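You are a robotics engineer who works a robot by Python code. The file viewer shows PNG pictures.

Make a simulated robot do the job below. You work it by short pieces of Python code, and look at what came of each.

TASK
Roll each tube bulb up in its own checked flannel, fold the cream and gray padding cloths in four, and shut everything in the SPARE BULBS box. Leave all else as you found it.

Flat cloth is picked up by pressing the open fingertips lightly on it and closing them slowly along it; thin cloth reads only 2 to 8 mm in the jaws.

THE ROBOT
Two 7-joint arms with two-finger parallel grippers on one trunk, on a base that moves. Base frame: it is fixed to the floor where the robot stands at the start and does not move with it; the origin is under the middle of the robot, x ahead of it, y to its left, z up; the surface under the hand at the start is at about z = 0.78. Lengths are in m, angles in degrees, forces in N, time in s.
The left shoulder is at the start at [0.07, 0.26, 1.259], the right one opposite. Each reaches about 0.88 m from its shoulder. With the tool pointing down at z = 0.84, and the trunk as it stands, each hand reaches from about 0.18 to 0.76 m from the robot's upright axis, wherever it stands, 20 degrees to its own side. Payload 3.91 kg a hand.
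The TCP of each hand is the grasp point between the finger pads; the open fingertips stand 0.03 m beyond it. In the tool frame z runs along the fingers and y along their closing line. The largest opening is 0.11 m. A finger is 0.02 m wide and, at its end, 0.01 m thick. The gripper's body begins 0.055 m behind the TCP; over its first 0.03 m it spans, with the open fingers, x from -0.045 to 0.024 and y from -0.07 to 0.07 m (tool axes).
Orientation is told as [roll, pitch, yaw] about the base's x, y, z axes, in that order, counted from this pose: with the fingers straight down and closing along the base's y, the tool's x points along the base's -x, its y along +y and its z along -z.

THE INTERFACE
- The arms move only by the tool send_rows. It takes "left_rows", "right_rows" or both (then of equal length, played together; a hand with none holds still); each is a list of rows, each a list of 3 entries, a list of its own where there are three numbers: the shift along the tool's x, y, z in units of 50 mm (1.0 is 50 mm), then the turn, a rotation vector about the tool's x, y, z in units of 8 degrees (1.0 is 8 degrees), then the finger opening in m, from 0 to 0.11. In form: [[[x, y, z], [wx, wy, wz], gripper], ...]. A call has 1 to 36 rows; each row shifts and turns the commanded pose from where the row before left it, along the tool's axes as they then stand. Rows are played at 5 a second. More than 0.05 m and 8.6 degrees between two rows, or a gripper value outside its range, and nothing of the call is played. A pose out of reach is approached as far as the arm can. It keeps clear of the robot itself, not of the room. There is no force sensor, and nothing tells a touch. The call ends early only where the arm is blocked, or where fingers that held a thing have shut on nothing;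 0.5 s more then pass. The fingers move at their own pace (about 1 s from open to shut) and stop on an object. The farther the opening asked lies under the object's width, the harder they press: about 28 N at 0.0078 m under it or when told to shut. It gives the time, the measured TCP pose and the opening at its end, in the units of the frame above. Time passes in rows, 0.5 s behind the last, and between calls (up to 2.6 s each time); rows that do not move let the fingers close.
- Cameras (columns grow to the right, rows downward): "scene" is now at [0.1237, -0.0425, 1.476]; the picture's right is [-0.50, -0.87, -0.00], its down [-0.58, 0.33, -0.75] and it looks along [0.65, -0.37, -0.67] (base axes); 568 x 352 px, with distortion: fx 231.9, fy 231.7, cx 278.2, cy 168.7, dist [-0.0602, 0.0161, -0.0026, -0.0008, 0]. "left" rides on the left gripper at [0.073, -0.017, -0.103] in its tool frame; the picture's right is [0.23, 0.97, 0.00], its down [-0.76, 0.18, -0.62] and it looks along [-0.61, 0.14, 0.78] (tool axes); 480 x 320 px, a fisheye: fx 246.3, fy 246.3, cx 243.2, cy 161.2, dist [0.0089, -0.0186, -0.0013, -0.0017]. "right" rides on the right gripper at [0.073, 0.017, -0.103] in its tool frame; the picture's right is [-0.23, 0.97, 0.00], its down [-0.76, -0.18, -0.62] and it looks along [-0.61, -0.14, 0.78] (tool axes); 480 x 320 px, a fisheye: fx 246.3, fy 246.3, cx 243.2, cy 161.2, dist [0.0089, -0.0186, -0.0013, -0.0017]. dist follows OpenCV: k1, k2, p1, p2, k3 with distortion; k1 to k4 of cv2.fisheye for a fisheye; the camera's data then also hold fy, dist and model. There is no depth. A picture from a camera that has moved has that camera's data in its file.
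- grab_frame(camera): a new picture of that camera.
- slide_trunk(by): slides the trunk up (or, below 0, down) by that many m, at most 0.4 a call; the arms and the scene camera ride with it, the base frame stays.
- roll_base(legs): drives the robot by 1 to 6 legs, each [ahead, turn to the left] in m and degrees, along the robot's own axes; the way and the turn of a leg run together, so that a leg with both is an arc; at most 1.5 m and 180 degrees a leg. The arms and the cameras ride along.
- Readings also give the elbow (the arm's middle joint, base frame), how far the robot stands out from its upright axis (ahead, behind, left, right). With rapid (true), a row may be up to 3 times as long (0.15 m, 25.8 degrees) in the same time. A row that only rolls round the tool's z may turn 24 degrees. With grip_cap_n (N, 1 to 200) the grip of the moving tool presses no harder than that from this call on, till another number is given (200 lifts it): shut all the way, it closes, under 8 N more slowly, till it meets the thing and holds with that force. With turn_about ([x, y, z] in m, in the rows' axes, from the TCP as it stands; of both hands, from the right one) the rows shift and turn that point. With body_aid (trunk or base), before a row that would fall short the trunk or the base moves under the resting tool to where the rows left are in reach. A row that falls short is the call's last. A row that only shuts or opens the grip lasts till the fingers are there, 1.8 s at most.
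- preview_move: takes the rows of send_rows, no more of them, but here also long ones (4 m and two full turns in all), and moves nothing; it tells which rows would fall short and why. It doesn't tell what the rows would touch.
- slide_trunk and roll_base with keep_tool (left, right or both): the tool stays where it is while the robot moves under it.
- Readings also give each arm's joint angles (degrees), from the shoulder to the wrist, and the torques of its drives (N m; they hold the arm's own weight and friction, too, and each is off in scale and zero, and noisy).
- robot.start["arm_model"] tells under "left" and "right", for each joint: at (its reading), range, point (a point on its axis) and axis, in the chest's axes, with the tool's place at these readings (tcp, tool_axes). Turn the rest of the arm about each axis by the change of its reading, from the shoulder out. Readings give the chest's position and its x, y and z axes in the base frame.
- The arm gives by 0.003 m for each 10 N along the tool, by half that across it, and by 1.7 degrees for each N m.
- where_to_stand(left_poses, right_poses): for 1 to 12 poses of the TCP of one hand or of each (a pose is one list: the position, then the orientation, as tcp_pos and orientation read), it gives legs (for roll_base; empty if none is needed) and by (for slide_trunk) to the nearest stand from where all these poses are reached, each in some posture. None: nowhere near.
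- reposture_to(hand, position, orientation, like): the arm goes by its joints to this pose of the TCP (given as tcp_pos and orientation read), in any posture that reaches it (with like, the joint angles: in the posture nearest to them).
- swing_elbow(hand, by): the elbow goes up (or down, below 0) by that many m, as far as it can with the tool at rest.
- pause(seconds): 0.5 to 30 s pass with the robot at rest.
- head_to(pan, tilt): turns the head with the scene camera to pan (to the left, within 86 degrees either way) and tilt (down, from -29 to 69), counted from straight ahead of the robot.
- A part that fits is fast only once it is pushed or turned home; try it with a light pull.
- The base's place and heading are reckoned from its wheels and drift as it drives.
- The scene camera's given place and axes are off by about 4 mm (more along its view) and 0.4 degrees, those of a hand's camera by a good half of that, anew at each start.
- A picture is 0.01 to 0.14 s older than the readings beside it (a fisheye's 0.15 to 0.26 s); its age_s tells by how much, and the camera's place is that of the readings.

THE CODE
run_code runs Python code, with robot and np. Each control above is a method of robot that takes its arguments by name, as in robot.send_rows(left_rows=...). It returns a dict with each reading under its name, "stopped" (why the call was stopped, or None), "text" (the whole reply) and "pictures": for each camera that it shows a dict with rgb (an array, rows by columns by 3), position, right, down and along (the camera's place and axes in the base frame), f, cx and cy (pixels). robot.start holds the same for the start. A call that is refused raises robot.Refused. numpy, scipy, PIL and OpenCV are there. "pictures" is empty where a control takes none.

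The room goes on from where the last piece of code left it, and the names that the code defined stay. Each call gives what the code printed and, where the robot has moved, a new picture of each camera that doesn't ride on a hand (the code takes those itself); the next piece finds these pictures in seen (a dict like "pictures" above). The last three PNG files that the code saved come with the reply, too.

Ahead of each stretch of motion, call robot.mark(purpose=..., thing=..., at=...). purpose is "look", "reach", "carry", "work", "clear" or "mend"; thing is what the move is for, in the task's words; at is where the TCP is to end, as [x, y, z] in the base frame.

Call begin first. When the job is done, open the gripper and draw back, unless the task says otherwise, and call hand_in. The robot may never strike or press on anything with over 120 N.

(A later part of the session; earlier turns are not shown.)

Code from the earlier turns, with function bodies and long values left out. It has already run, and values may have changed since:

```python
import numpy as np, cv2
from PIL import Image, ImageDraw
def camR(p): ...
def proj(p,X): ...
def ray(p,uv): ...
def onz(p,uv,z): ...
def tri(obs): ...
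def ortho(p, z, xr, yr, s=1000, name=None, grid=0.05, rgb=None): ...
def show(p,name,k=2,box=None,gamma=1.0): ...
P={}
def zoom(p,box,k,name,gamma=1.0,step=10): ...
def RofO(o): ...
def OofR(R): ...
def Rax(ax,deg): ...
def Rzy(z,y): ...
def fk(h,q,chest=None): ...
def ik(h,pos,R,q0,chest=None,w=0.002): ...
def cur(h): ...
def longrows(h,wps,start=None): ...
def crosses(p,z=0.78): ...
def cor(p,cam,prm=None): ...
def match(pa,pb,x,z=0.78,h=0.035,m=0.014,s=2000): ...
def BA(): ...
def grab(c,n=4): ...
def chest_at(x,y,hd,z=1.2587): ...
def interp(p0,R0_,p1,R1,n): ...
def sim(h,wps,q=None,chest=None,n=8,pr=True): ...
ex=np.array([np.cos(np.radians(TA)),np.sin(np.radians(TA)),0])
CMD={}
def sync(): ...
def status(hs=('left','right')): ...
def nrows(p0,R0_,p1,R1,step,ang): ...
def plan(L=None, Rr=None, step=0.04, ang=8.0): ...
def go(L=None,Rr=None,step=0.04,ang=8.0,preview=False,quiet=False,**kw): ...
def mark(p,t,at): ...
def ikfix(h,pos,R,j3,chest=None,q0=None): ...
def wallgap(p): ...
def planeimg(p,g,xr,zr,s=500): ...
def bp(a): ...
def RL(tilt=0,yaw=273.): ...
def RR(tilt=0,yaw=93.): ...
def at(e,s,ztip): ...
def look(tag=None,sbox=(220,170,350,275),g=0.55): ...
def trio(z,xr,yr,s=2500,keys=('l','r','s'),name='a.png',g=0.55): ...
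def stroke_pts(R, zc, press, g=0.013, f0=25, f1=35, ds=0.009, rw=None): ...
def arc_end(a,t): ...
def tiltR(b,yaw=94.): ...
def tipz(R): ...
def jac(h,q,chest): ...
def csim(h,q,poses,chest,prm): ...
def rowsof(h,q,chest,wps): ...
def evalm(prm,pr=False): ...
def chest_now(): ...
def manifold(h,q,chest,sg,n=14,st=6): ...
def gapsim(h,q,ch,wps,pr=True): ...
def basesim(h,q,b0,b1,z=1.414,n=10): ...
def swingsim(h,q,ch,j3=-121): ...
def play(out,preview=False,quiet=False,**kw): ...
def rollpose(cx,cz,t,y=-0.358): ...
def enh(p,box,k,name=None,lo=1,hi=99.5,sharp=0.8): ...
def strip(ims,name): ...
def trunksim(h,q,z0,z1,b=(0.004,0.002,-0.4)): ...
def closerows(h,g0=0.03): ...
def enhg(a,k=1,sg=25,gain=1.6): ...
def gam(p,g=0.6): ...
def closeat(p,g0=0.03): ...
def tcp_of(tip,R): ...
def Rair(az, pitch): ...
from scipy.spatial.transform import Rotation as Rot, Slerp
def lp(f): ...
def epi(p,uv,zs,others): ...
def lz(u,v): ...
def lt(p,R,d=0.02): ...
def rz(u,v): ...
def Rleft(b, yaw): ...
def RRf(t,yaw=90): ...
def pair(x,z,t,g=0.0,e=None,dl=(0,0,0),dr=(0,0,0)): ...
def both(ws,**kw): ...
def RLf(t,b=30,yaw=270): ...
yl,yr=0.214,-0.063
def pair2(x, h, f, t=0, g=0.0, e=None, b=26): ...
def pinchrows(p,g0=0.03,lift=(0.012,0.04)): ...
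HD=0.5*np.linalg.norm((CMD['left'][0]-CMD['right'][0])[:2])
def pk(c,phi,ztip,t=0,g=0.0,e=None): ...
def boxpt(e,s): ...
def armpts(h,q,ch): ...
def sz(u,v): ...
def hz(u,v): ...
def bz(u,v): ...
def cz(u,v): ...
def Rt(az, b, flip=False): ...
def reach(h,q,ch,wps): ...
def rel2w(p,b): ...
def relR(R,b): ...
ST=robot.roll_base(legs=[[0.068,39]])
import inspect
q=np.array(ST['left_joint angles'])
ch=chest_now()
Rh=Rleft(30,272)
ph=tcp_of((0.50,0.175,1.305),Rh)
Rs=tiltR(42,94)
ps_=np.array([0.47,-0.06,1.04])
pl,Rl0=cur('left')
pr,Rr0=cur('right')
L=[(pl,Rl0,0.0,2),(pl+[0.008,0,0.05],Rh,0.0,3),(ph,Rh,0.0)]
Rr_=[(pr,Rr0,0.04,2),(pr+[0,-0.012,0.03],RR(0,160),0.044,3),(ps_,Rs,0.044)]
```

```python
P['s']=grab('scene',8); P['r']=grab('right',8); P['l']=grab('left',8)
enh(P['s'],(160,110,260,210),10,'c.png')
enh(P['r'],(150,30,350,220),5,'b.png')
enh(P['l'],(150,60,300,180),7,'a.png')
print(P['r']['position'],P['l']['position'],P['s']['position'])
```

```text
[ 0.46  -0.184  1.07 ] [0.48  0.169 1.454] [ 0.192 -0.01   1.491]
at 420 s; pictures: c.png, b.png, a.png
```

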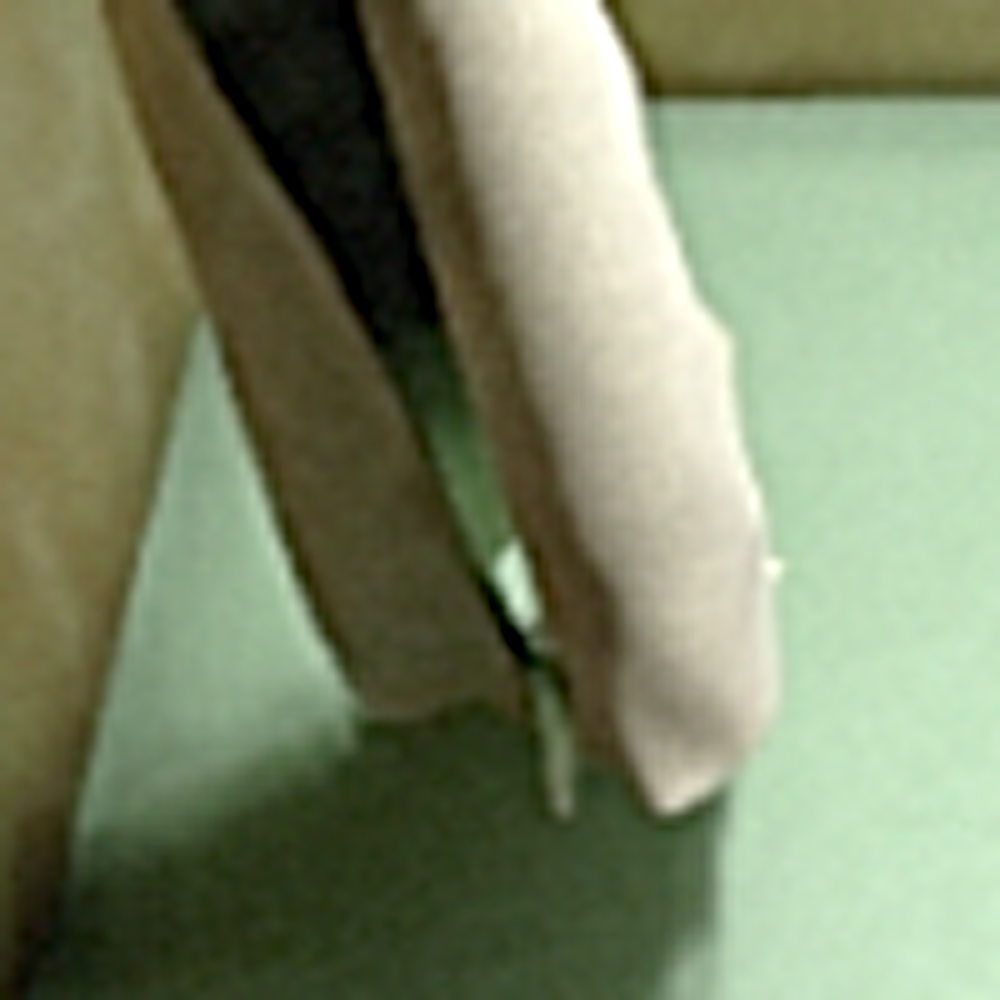

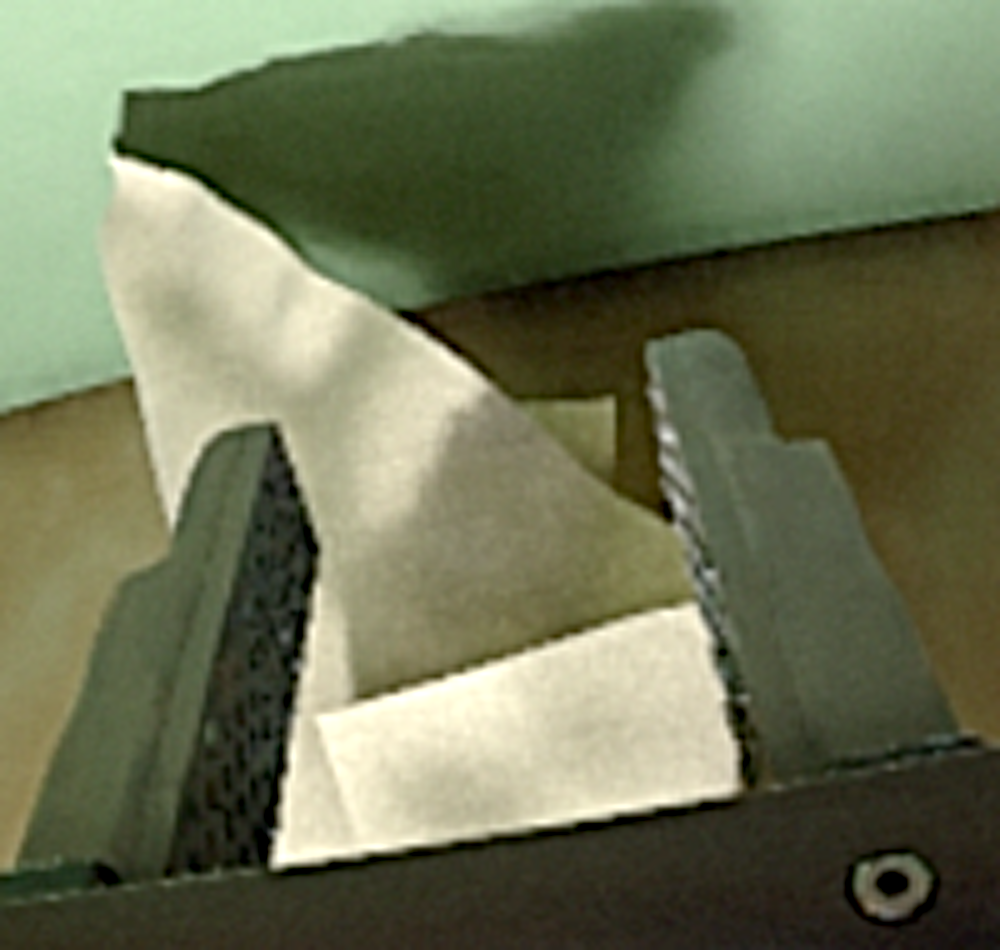

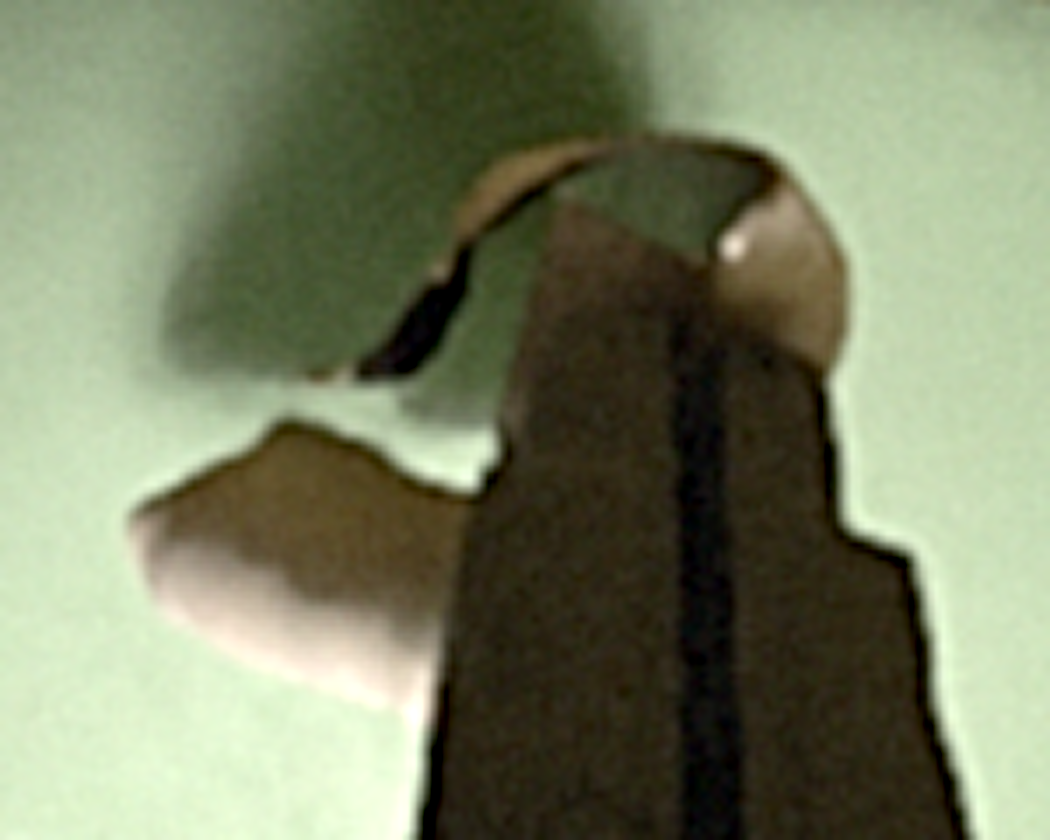

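```python
s,r,l=P['s'],P['r'],P['l']
def S(u,v): return (160+u/10-.5,110+v/10-.5)
def Rp(u,v): return (150+u/5-.5,30+v/5-.5)
def Lp(u,v): return (150+u/7-.5,60+v/7-.5)
A_,e=tri([(s,S(728,335)),(r,Rp(318,715))]); print('A',A_,e)
B_,e=tri([(s,S(565,820)),(r,Rp(613,398))]); print('B',B_,e)
B2,e=tri([(s,S(565,820)),(r,Rp(613,398)),(l,Lp(305,378))]); print('B',B2,e)
D_,e=tri([(s,S(782,568)),(r,Rp(112,155))]); print('D',D_,e)
F_,e=tri([(s,S(665,815)),(l,Lp(130,520))]); print('F',F_,e, (proj(r,F_[None])[0]+.5-[150,30])*5)
tipL=cur('left')[0]+0.03*cur('left')[1][:,2]
for n,X in zip('ABDF',(A_,B2,D_,F_)): print(n,np.linalg.norm(X-tipL))
print(tipL)
epi(r,Rp(318,715),[0.95,0.98,1.0,1.02,1.04],[(s,(160,110),10),(l,(150,60),7)])
epi(r,Rp(690,603),[0.95,0.98,1.0,1.02,1.04],[(s,(160,110),10),(l,(150,60),7)])
```

```text
A [0.525 0.128 1.023] [0.0022, 0.0022]
B [0.431 0.172 0.934] [0.0019, 0.0019]
B [0.431 0.173 0.933] [0.0021, 0.0021, 0.0011]
D [0.58  0.155 0.816] [0.0012, 0.0012]
F [0.403 0.127 1.008] [0.0017, 0.0017] [769.574 587.518]
A 0.2880732315860017
B 0.3787443462818972
D 0.4963536953298793
F 0.31631417765121006
[0.499 0.176 1.306]
[0.619 0.593 0.95 ] [array([-644.,  177.]), array([1158., -608.])]
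[0.579 0.398 0.98 ] [array([-148.,  241.]), array([ 979., -230.])]
[0.552 0.268 1.   ] [array([242., 291.]), array([810., 137.])]
[0.526 0.138 1.02 ] [array([688., 348.]), array([607., 590.])]
[0.499 0.008 1.04 ] [array([1200.,  414.]), array([ 396., 1073.])]
[0.389 0.429 0.95 ] [array([-451.,  891.]), array([ 379., -429.])]
[0.407 0.275 0.98 ] [array([ 90., 816.]), array([290.,   3.])]
[0.418 0.173 1.   ] [array([486., 760.]), array([233., 367.])]
[0.43 0.07 1.02] [array([913., 700.]), array([186., 768.])]
[ 0.442 -0.032  1.04 ] [array([1368.,  634.]), array([ 155., 1168.])]
at 420 s; pictures: none, as the robot has not moved
```

```python
q=np.array(ST['left_joint angles']); ch=chest_now(); qr=np.array(ST['right_joint angles'])
for tip,R,nm in [((0.50,0.15,1.31),Rleft(30,212),'30,212'),((0.50,0.12,1.31),Rleft(30,212),'30,212'),((0.50,0.12,1.31),Rleft(30,202),'30,202'),((0.48,0.12,1.31),Rleft(20,207),'20,207'),((0.48,0.14,1.31),Rax(ex,12)@Rleft(20,207),'x12,20,207'),((0.48,0.10,1.31),Rleft(20,192),'20,192')]:
    print(tip,nm,end=''); gapsim('left',q,ch,[(tcp_of(tip,R),R)])
for p,az,pi in [((0.46,0.07,1.035),100,25),((0.46,0.07,1.035),100,35),((0.46,0.07,1.035),110,30),((0.46,0.07,1.035),95,15)]:
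    print(p,az,pi,end=''); reach('right',qr,ch,[(np.array(p),Rair(az,pi))])
print(Rair(94,48)-tiltR(42,94))
```

```text
(0.5, 0.15, 1.31) 30,212  -> [ 159.    7. -119.  124.  -63.   28.   44.] elbow [0.268 0.274 1.658] gap min 0.102 end 0.102
(0.5, 0.12, 1.31) 30,212  -> [ 158.    3. -117.  121.  -63.   30.   46.] elbow [0.271 0.247 1.657] gap min 0.129 end 0.129
(0.5, 0.12, 1.31) 30,202  -> [ 158.    7. -115.  124.  -61.   26.   38.] elbow [0.272 0.273 1.656] gap min 0.102 end 0.102
(0.48, 0.12, 1.31) 20,207  -> [ 157.    9. -115.  120.  -60.   36.   39.] elbow [0.276 0.29  1.652] gap min 0.086 end 0.086
(0.48, 0.14, 1.31) x12,20,207  -> [ 159.    1. -119.  118.  -64.   39.   33.] elbow [0.267 0.239 1.659] gap min 0.136 end 0.136
(0.48, 0.1, 1.31) 20,192  -> [ 155.   11. -112.  121.  -59.   33.   28.] elbow [0.283 0.301 1.648] gap min 0.075 end 0.075
(0.46, 0.07, 1.035) 100 25  [ 71.  28. -98. 115. -18.  -1.  66.] err 0.000 elbow [ 0.489 -0.399  1.19 ] wrist [ 0.49  -0.1    1.115]
(0.46, 0.07, 1.035) 100 35  [ 77.  24. -99. 116. -27.  -6.  74.] err 0.000 elbow [ 0.507 -0.376  1.226] wrist [ 0.487 -0.083  1.144]
(0.46, 0.07, 1.035) 110 30  [ 76.  24. -99. 110. -25.   9.  65.] err 0.000 elbow [ 0.506 -0.377  1.22 ] wrist [ 0.516 -0.085  1.13 ]
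(0.46, 0.07, 1.035) 95 15  [ 63.  30. -96. 115.  -8.  -1.  59.] err 0.000 elbow [ 0.464 -0.416  1.15 ] wrist [ 0.476 -0.113  1.084]
[[ 0.001 -0.     0.002]
 [ 0.     0.001  0.   ]
 [-0.    -0.002 -0.   ]]
at 420 s; pictures: none, as the robot has not moved
```

```python
sync()
Rh=Rleft(30,212); ph=tcp_of((0.50,0.12,1.31),Rh)
Rg=Rair(105,28); pg=np.array([0.486,-0.012,1.056])
L=[(ph,Rh,0.0,11)]; Rr_=[(pg,Rg,0.044,11)]
go(L,Rr_,preview=True)
mark('reach','neighbouring corner of the cream padding cloth',(0.463,0.074,1.056))
go(L,Rr_,quiet=True)
status()
P['s']=grab('scene',8); P['r']=grab('right',8); P['l']=grab('left',8)
enh(P['s'],(180,110,280,210),10,'c.png')
enh(P['r'],(130,10,370,220),5,'b.png')
enh(P['l'],(150,60,330,200),6,'a.png')
```

```text
11 rows: every row is in reach
left pos [0.4877, 0.1116, 1.336] ori [0.1, 30.0, -148.1] w 0.0022 dev(mm) [ 0.4 -0.5  0. ] elbow [0.284, 0.253, 1.655] 
   q [156.1, 3.5, -114.1, 120.8, -65.9, 28.9, 45.6] tq [12.5, 4.58, 3.73, -5.29, -0.74, -0.48, -0.02]
right pos [0.4864, -0.0119, 1.0559] ori [-0.4, -61.9, 105.4] w 0.0437 dev(mm) [ 0.4  0.1 -0.1] elbow [0.473, -0.46, 1.238] 
   q [77.0, 38.0, -98.4, 115.0, -24.1, 13.0, 63.2] tq [26.68, 1.45, 6.94, 2.51, 1.72, 0.37, 0.05]
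t 422.4 stopped None base [0.0676, -0.0181, 4.1] chest z 1.3133
at 428 s; pictures: scene, c.png, b.png, a.png
```

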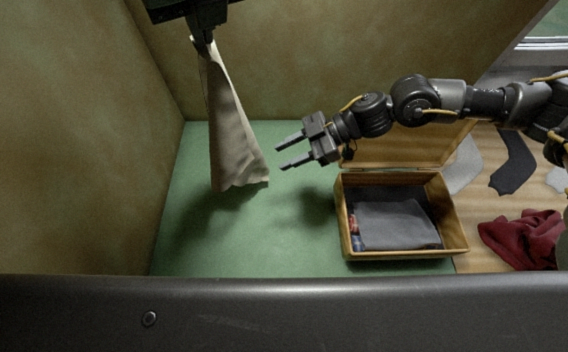

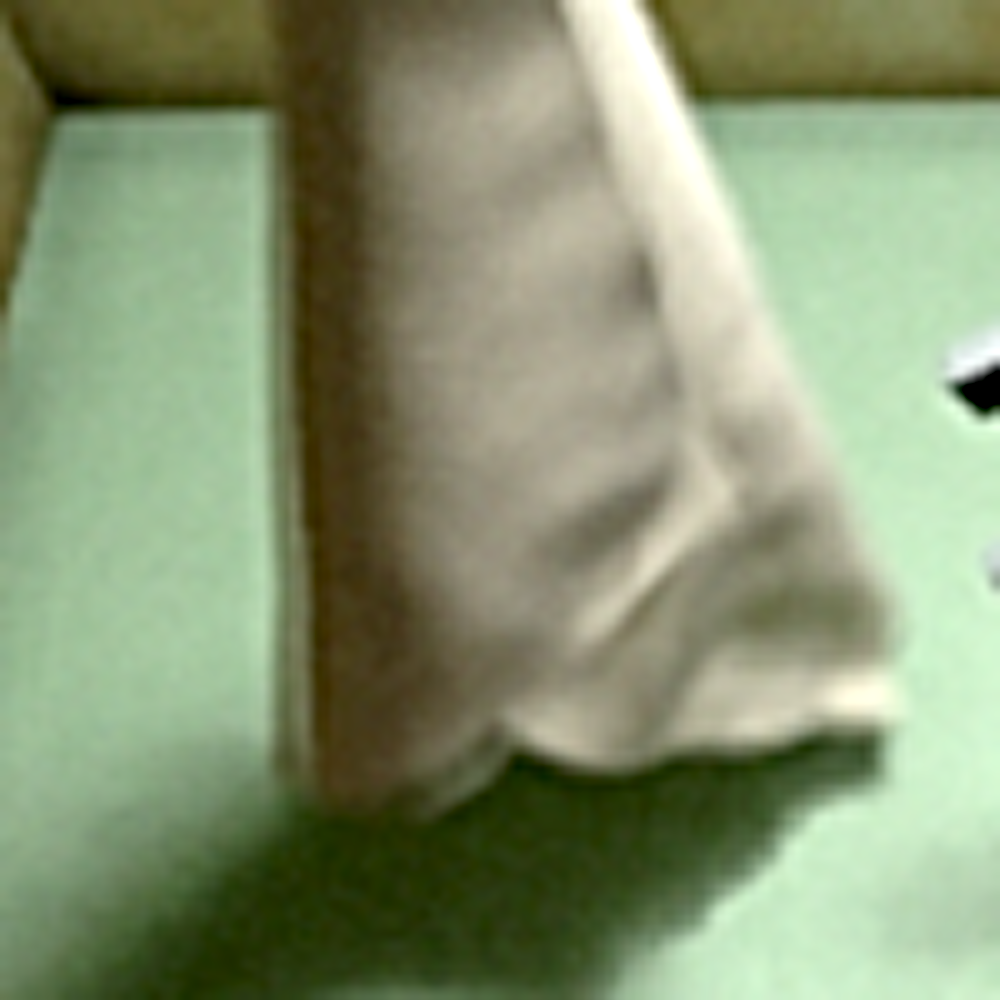

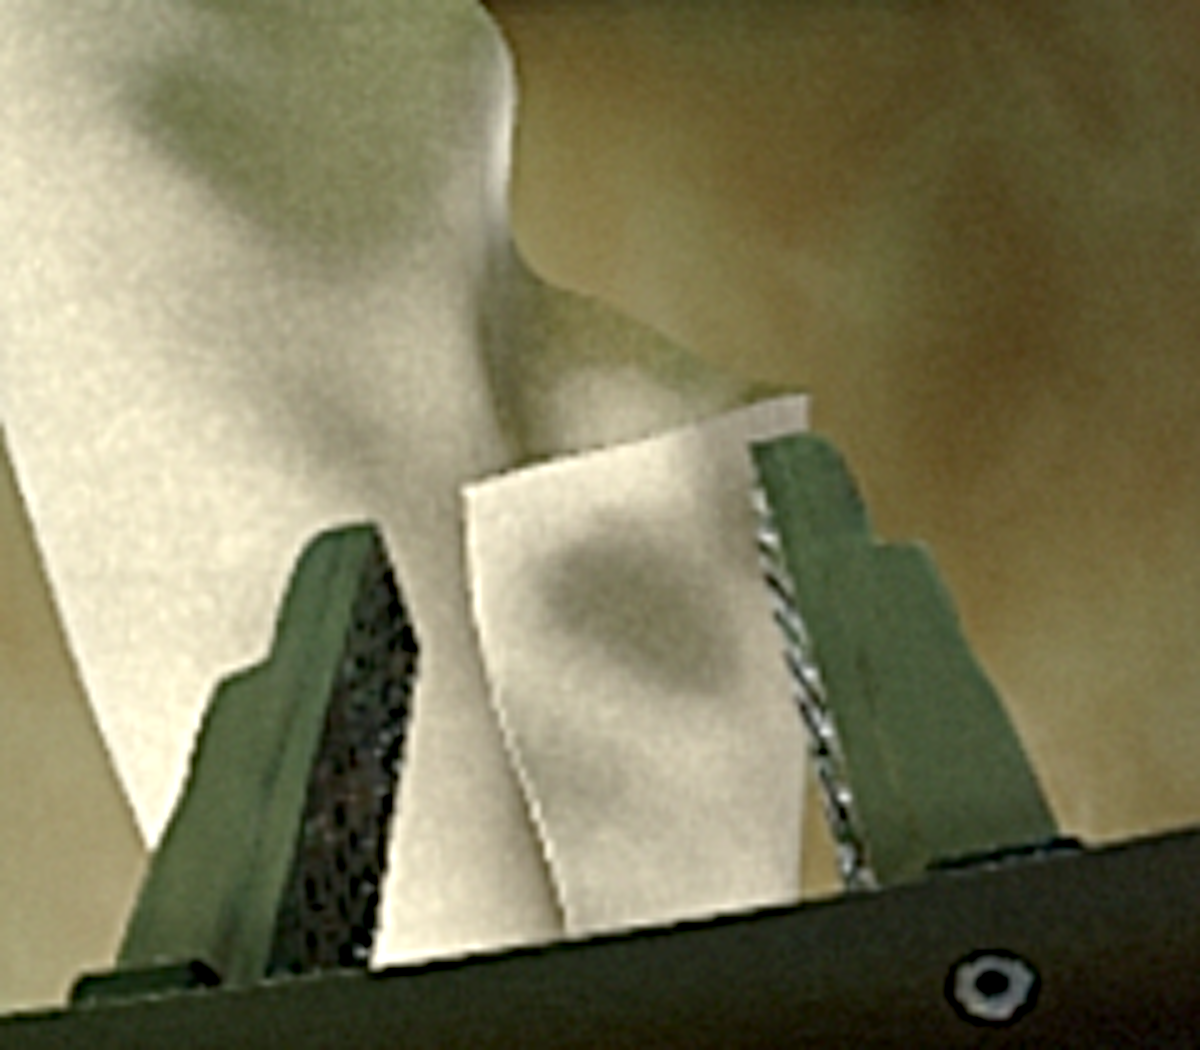

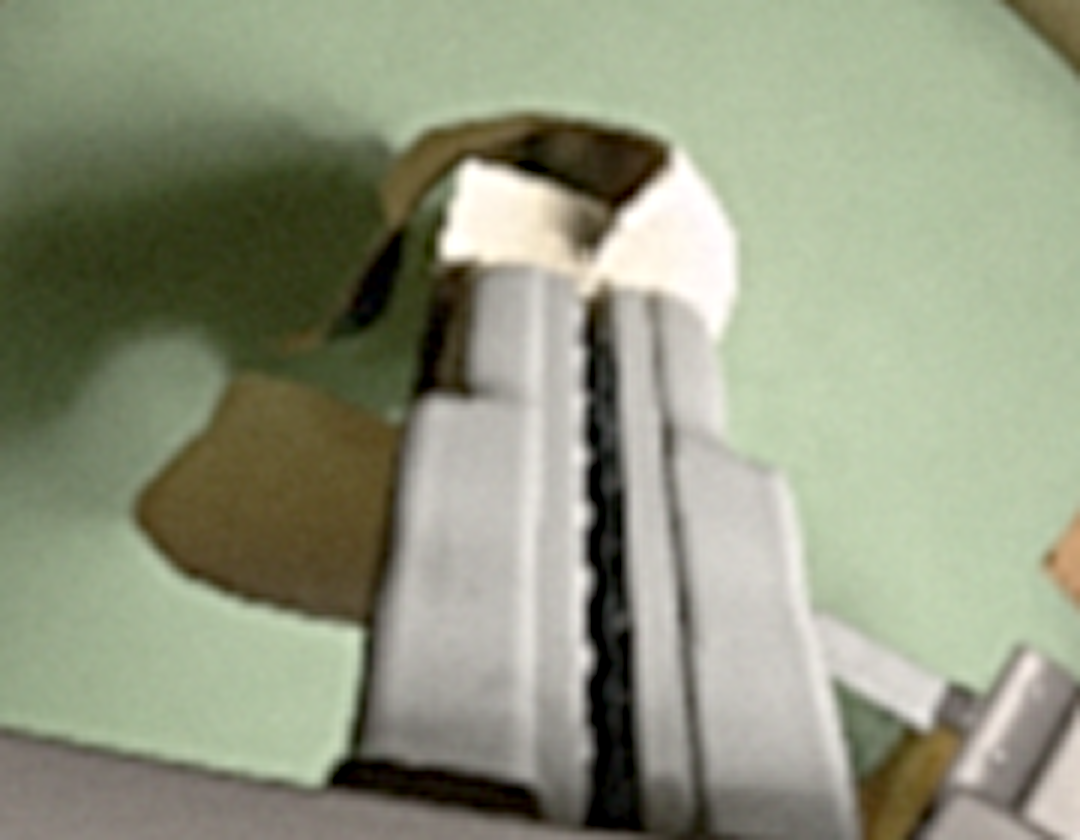

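```python
s,r,l=P['s'],P['r'],P['l']
def S(u,v): return (180+u/10-.5,110+v/10-.5)
def Rp(u,v): return (130+u/5-.5,10+v/5-.5)
A_,e=tri([(s,S(738,495)),(r,Rp(462,487))]); print('A',A_,e)
for uv in [(462,487),(478,620),(505,730),(565,930),(620,448),(805,396)]:
    print(uv); epi(r,Rp(*uv),[1.0,1.01,1.02,1.03,1.04,1.05,1.06] if uv[1]<700 else [1.052,1.056,1.06,1.064,1.07,1.08],[(s,(180,110),10)])
print(r['position'])
```

```text
A [0.484 0.07  1.028] [0.0008, 0.0008]
(462, 487)
[0.45  0.516 1.   ] [array([-984.,  578.])]
[0.462 0.357 1.01 ] [array([-405.,  549.])]
[0.475 0.198 1.02 ] [array([214., 516.])]
[0.487 0.039 1.03 ] [array([870., 482.])]
[ 0.5   -0.121  1.04 ] [array([1548.,  446.])]
[ 0.512 -0.28   1.05 ] [array([2229.,  411.])]
[ 0.525 -0.439  1.06 ] [array([2899.,  375.])]
(478, 620)
[ 0.563 -1.033  1.   ] [array([5073.,  476.])]
[ 0.548 -0.815  1.01 ] [array([4166.,  475.])]
[ 0.533 -0.597  1.02 ] [array([3382.,  468.])]
[ 0.518 -0.38   1.03 ] [array([2587.,  457.])]
[ 0.503 -0.162  1.04 ] [array([1721.,  444.])]
[0.488 0.056 1.05 ] [array([791., 430.])]
[0.472 0.274 1.06 ] [array([-160.,  417.])]
(505, 730)
[ 0.495 -0.06   1.052] [array([1294.,  421.])]
[ 0.493 -0.031  1.056] [array([1169.,  413.])]
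[ 0.491 -0.002  1.06 ] [array([1043.,  404.])]
[0.489 0.027 1.064] [array([915., 396.])]
[0.486 0.07  1.07 ] [array([720., 383.])]
[0.481 0.142 1.08 ] [array([388., 362.])]
(565, 930)
[ 0.498 -0.104  1.052] [array([1485.,  420.])]
[ 0.497 -0.091  1.056] [array([1434.,  412.])]
[ 0.496 -0.079  1.06 ] [array([1381.,  403.])]
[ 0.495 -0.066  1.064] [array([1328.,  394.])]
[ 0.493 -0.047  1.07 ] [array([1247.,  381.])]
[ 0.49  -0.016  1.08 ] [array([1107.,  358.])]
(620, 448)
[0.377 0.446 1.   ] [array([-856.,  855.])]
[0.407 0.304 1.01 ] [array([-273.,  759.])]
[0.437 0.162 1.02 ] [array([330., 659.])]
[0.468 0.02  1.03 ] [array([944., 556.])]
[ 0.498 -0.123  1.04 ] [array([1557.,  454.])]
[ 0.528 -0.265  1.05 ] [array([2152.,  353.])]
[ 0.558 -0.407  1.06 ] [array([2721.,  256.])]
(805, 396)
[0.325 0.324 1.   ] [array([-454., 1102.])]
[0.368 0.212 1.01 ] [array([ 62., 940.])]
[0.411 0.099 1.02 ] [array([577., 777.])]
[ 0.454 -0.013  1.03 ] [array([1083.,  616.])]
[ 0.496 -0.126  1.04 ] [array([1571.,  459.])]
[ 0.539 -0.238  1.05 ] [array([2034.,  310.])]
[ 0.582 -0.351  1.06 ] [array([2470.,  168.])]
[ 0.501 -0.138  1.041]
at 428 s; pictures: none, as the robot has not moved
```

```python
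Rg=Rair(107,26)
w1=tcp_of((0.489,0.050,1.039),Rg); w2=tcp_of((0.470,0.101,1.039),Rg)
mark('reach','neighbouring corner of the cream padding cloth',w2)
go(None,[(w1,Rg,0.036,2),(w2,Rg,0.036,4)],quiet=True)
P['s']=grab('scene',6); P['r']=grab('right',6)
enh(P['s'],(200,110,300,210),10,'c.png')
enh(P['r'],(130,10,370,220),5,'b.png')
```

```text
at 434 s; pictures: scene, c.png, b.png
```

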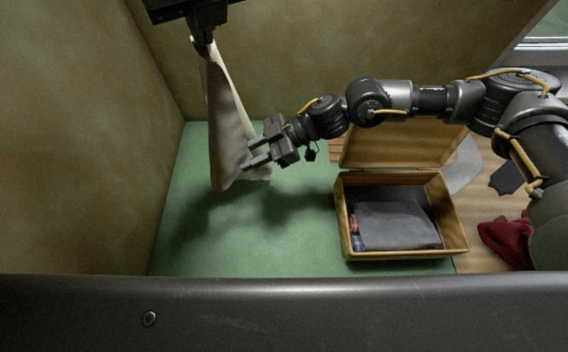

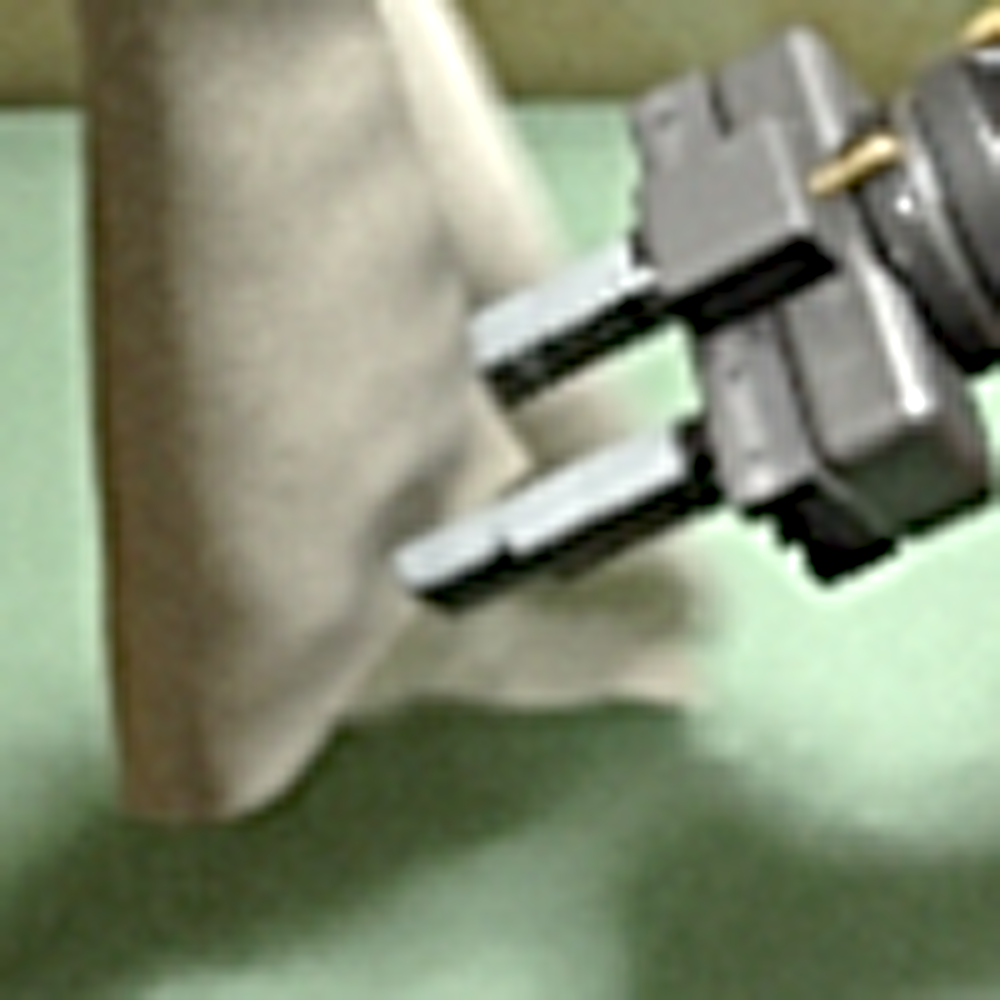

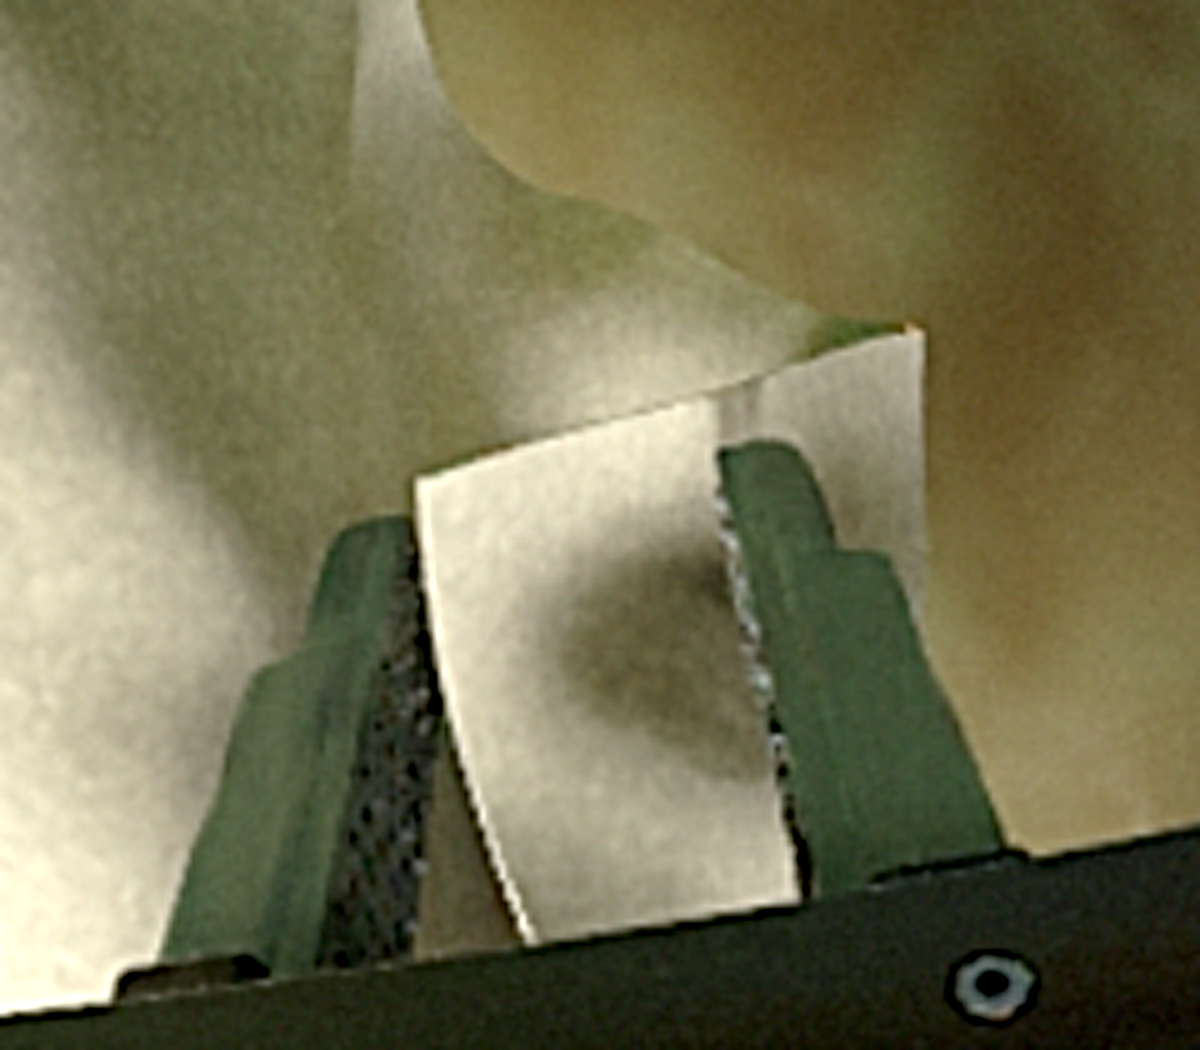

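```python
s,r=P['s'],P['r']
def S(u,v): return (200+u/10-.5,110+v/10-.5)
pr,Rg=cur('right')
for uv in [(415,480),(440,700),(525,940)]:
    v=ray(r,Rp(*uv))[0]
    for y in (0.07,0.08,0.09,0.10):
        X=r['position']+v*(y-r['position'][1])/v[1]; print(uv,X.round(3),((proj(s,X[None])[0]+.5-[200,110])*10).round(0),'tool',(Rg.T@(X-pr)).round(3))
```

```text
(415, 480) [0.488 0.07  1.028] [540. 479.] tool [ 0.025 -0.007  0.004]
(415, 480) [0.487 0.08  1.028] [499. 480.] tool [ 0.021 -0.01   0.012]
(415, 480) [0.486 0.09  1.027] [457. 482.] tool [ 0.017 -0.012  0.021]
(415, 480) [0.486 0.1   1.027] [416. 484.] tool [ 0.013 -0.014  0.03 ]
(440, 700) [0.49 0.07 1.05] [532. 420.] tool [ 0.006 -0.009 -0.007]
(440, 700) [0.49  0.08  1.051] [488. 417.] tool [ 0.    -0.012  0.002]
(440, 700) [0.489 0.09  1.052] [445. 414.] tool [-0.005 -0.014  0.01 ]
(440, 700) [0.488 0.1   1.054] [400. 410.] tool [-0.011 -0.016  0.018]
(525, 940) [0.487 0.07  1.076] [519. 364.] tool [-0.018 -0.007 -0.017]
(525, 940) [0.486 0.08  1.079] [472. 356.] tool [-0.026 -0.009 -0.01 ]
(525, 940) [0.486 0.09  1.083] [424. 347.] tool [-0.033 -0.011 -0.003]
(525, 940) [0.485 0.1   1.087] [375. 338.] tool [-0.041 -0.013  0.004]
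at 434 s; pictures: none, as the robot has not moved
```

```python
pr,Rg=CMD['right']
go(None,[(pr,Rg,0.0,1)],quiet=True)
print(ST['right_width'],ST['left_width'])
from scipy.spatial.transform import Slerp
def slerpR(Ra,Rb,f): return Slerp([0,1],Rot.from_matrix([Ra,Rb]))(f).as_matrix()
pl,Rl0=CMD['left']; tl0=pl+0.03*Rl0[:,2]; tr0=pr+0.03*Rg[:,2]
print(tl0,tr0,np.linalg.norm(tl0-tr0),yl,yr,HD)
def openpath(tl1,Rl1,tr1,Rr1,n=10):
    ws=[]; d0=tr0-tl0; d1=np.array(tr1)-tl1; n0,n1=np.linalg.norm(d0),np.linalg.norm(d1); om=np.arccos(d0@d1/n0/n1)
    for k in range(1,n+1):
        f=k/n; a=tl0+(np.array(tl1)-tl0)*np.array([f,f,f*f])
        d=(np.sin((1-f)*om)*d0/n0+np.sin(f*om)*d1/n1)/np.sin(om)*(n0+(n1-n0)*f-0.02*np.sin(np.pi*f))
        Ra=slerpR(Rl0,Rl1,min(1,f*1.25)); Rb=slerpR(Rg,Rr1,f)
        ws.append(((tcp_of(a,Ra),Ra,0.0),(tcp_of(a+d,Rb),Rb,0.0)))
    return ws
q=np.array(ST['left_joint angles']); ch=chest_now(); qr=np.array(ST['right_joint angles'])
for x,t in [(0.35,18),(0.33,22),(0.37,15)]:
    ws=openpath((x,0.218,1.223),RLf(t),(x,-0.052,1.22),RRf(t))
    print(x,t); gapsim('left',q,ch,[w[0][:2] for w in ws]); reach('left',q,ch,[w[0][:2] for w in ws]); reach('right',qr,ch,[w[1][:2] for w in ws])
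    both(ws,preview=True,step=0.049,ang=8.4)
P['r']=grab('right',4); enh(P['r'],(130,10,370,220),4,'b.png')
```

```text
0.0019 0.0022
[0.5  0.12 1.31] [0.47  0.101 1.039] 0.27331666615850575 0.214 -0.063 0.08304554473299575
0.35 18
  -> [ 147.    4. -121.  134.  -62.   54.   99.] elbow [0.338 0.265 1.623] gap min 0.115 end 0.116
  [ 147.    4. -121.  134.  -62.   54.   99.] err 0.000 elbow [0.338 0.265 1.623] wrist [0.409 0.108 1.404]
  [126.  13. -91. 127. -59.  47. 131.] err 0.000 elbow [ 0.458 -0.31   1.536] wrist [ 0.418 -0.052  1.429]
10 rows: every row is in reach
0.33 22
  -> [ 146.    5. -120.  135.  -61.   57.  100.] elbow [0.341 0.269 1.621] gap min 0.111 end 0.112
  [ 146.    5. -120.  135.  -61.   57.  100.] err 0.000 elbow [0.341 0.269 1.621] wrist [0.401 0.108 1.4  ]
  [124.  14. -89. 128. -57.  48. 134.] err 0.000 elbow [ 0.466 -0.312  1.524] wrist [ 0.412 -0.052  1.424]
10 rows: every row is in reach
0.37 15
  -> [ 147.    4. -123.  132.  -64.   52.   97.] elbow [0.338 0.26  1.624] gap min 0.119 end 0.120
  [ 147.    4. -123.  132.  -64.   52.   97.] err 0.000 elbow [0.338 0.26  1.624] wrist [0.419 0.108 1.407]
  [128.  13. -93. 125. -60.  45. 127.] err 0.000 elbow [ 0.453 -0.308  1.543] wrist [ 0.427 -0.052  1.433]
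10 rows: every row is in reach
at 436 s; pictures: scene, b.png
```

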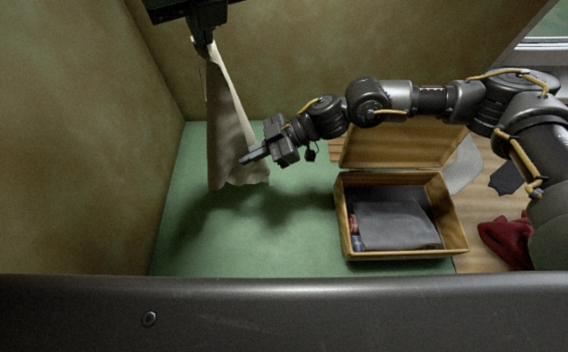

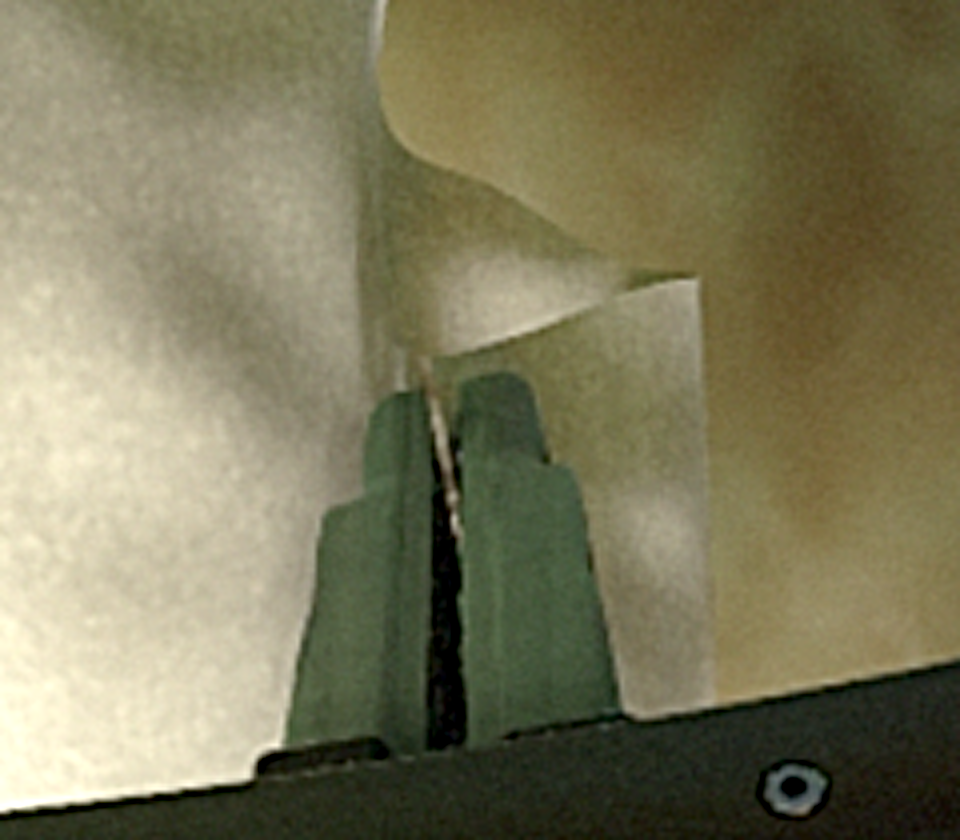

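```python
ws=openpath((0.335,0.218,1.223),RLf(21),(0.335,-0.052,1.22),RRf(21),n=15)
mark('work','spread the cream padding cloth',ws[-1][1][0])
both(ws,step=0.049,ang=8.4)
look('o1')
enh(P['s'],(100,0,400,290),4,'c.png')
```

```text
left pos [0.3446, 0.2031, 1.2469] ori [-23.9, 27.5, -101.4] w 0.0022 dev(mm) [ 0.3  0.1 -0.4] elbow [0.354, 0.28, 1.61] 
   q [143.4, 6.9, -116.2, 134.9, -65.8, 56.8, 100.1] tq [13.54, 2.51, 3.53, -3.18, -0.8, 0.43, 0.03]
right pos [0.3466, -0.0507, 1.2477] ori [21.1, -0.2, 90.0] w 0.0019 dev(mm) [ 0.8  1.3 -0.3] elbow [0.463, -0.312, 1.528] 
   q [124.9, 13.8, -90.4, 128.1, -56.8, 47.8, 133.4] tq [21.04, 1.91, 5.12, -3.19, 0.35, 0.32, 0.06]
t 440.0 stopped None base [0.0676, -0.0181, 4.1] chest z 1.3136
gap now 0.102 (predicted end 0.114, min 0.113)
at 445 s; pictures: scene, a.png, b.png, c.png
```

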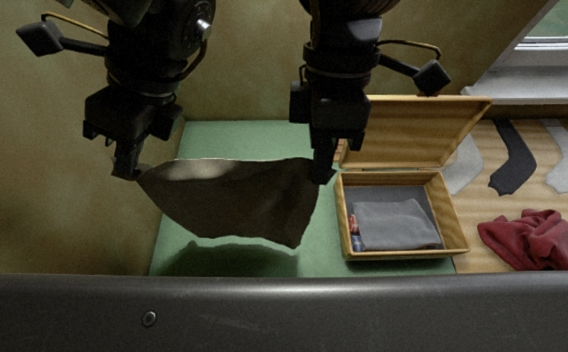

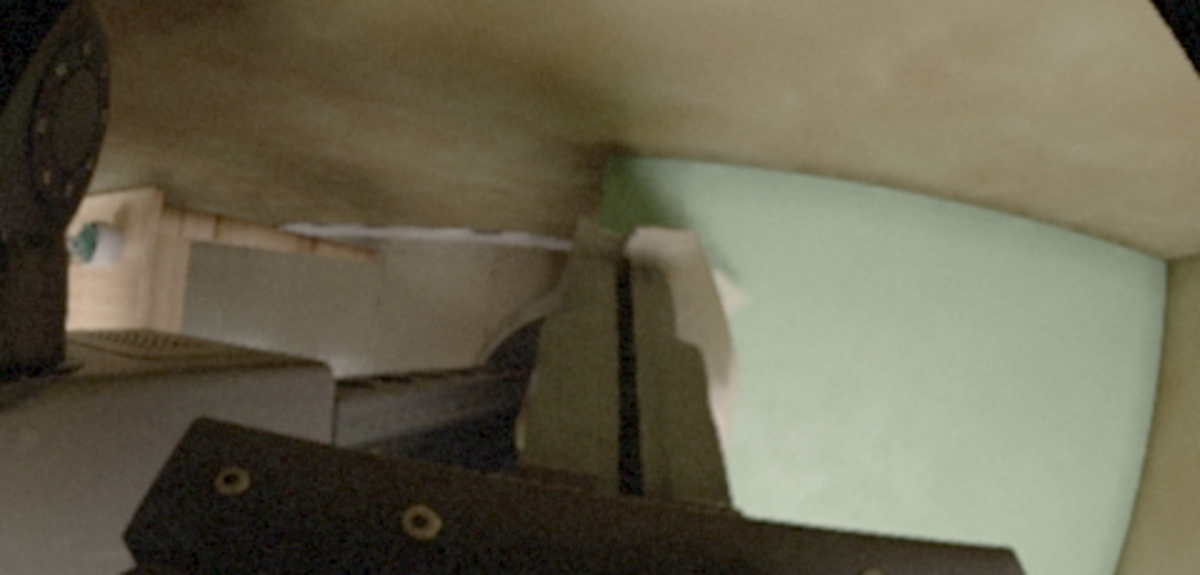

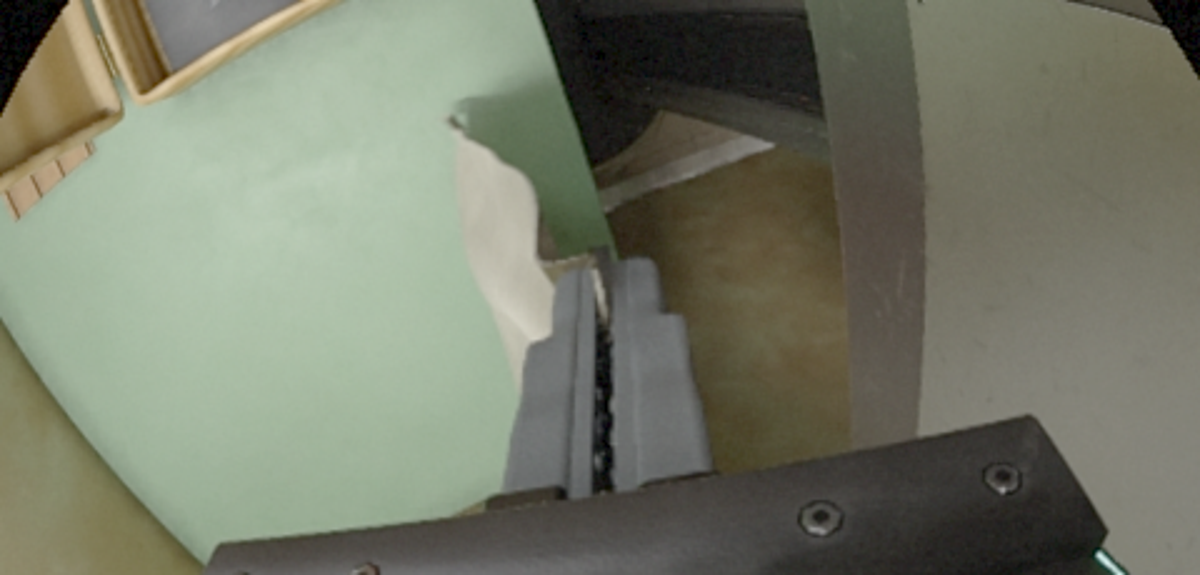

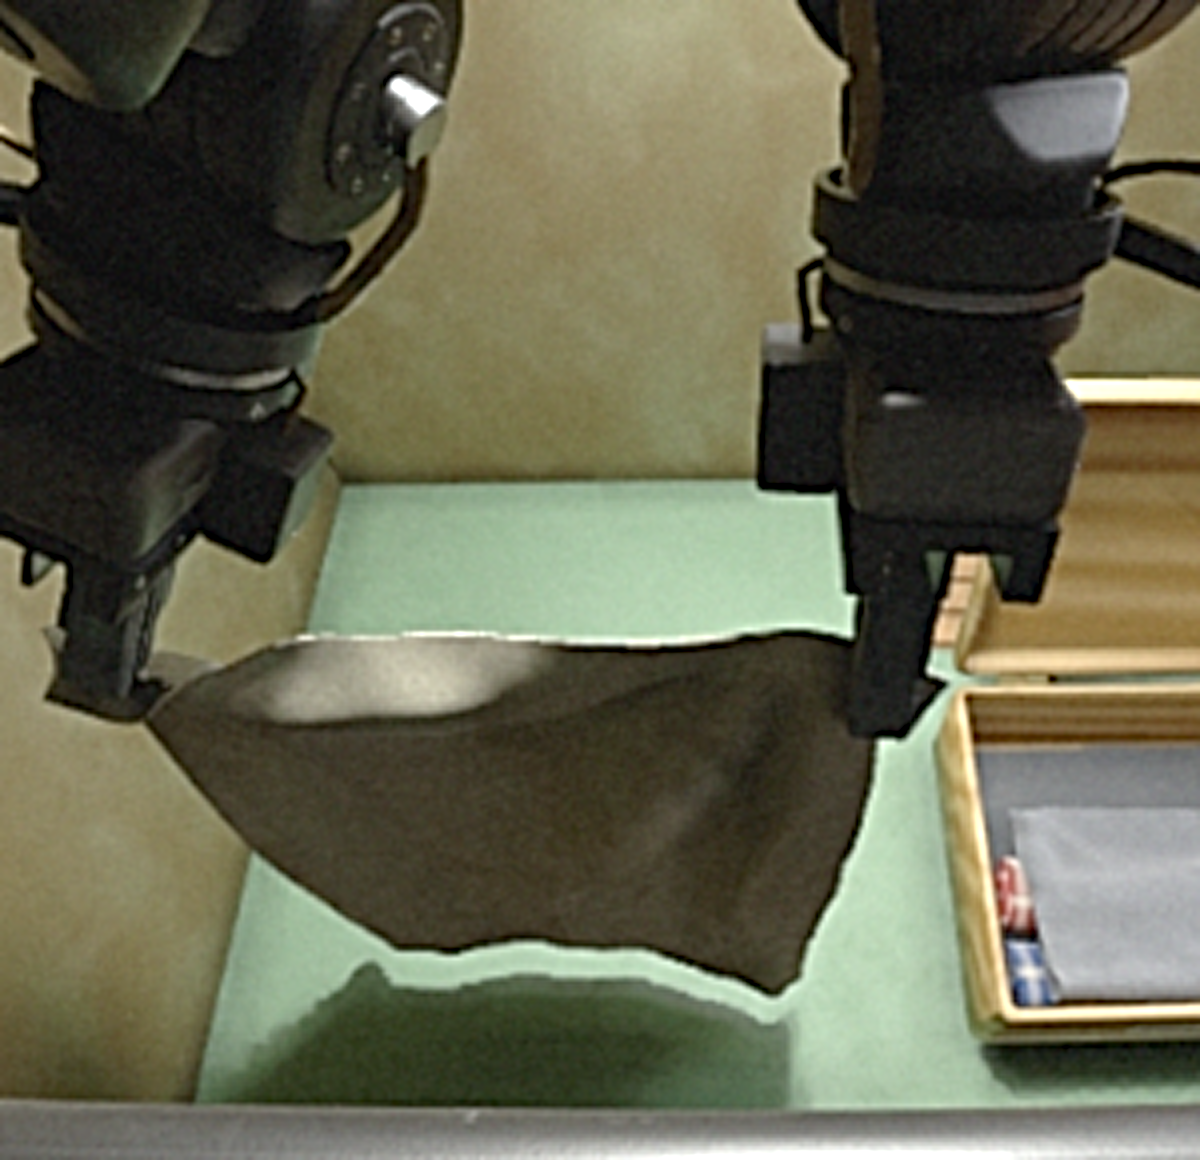

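```python
P['s']=grab('scene',8); P['r']=grab('right',8); P['l']=grab('left',8)
s,r,l=P['s'],P['r'],P['l']
enh(s,(110,140,350,285),5,'c.png',lo=0.5,hi=97)
enh(r,(150,20,280,170),7,'b.png')
enh(l,(200,60,330,210),7,'a.png')
D_,e=tri([(s,(100+780/4-.5,995/4-.5)),(r,(447/2.5-.5,120/2.5-.5))]); print('D',D_,e)
epi(l,(750/2.5-.5,298/2.5-.5),[0.82,0.85,0.88,0.91],[(s,(110,140),5),(r,(150,20),7)])
epi(s,(100+395/4-.5,946/4-.5),[0.82,0.85,0.88,0.91],[(l,(200,60),7),(r,(150,20),7)])
```

```text
D [ 0.327 -0.046  0.797] [0.0009, 0.0009]
[0.351 0.252 0.82 ] [array([422., 462.]), array([420., 996.])]
[0.352 0.25  0.85 ] [array([408., 446.]), array([ 435., 1036.])]
[0.353 0.248 0.88 ] [array([394., 430.]), array([ 452., 1080.])]
[0.354 0.246 0.91 ] [array([379., 411.]), array([ 471., 1127.])]
[0.34  0.237 0.82 ] [array([656., 456.]), array([434., 952.])]
[0.333 0.226 0.85 ] [array([622., 482.]), array([463., 964.])]
[0.327 0.215 0.88 ] [array([585., 511.]), array([495., 977.])]
[0.32  0.204 0.91 ] [array([542., 543.]), array([531., 991.])]
at 445 s; pictures: c.png, b.png, a.png
```

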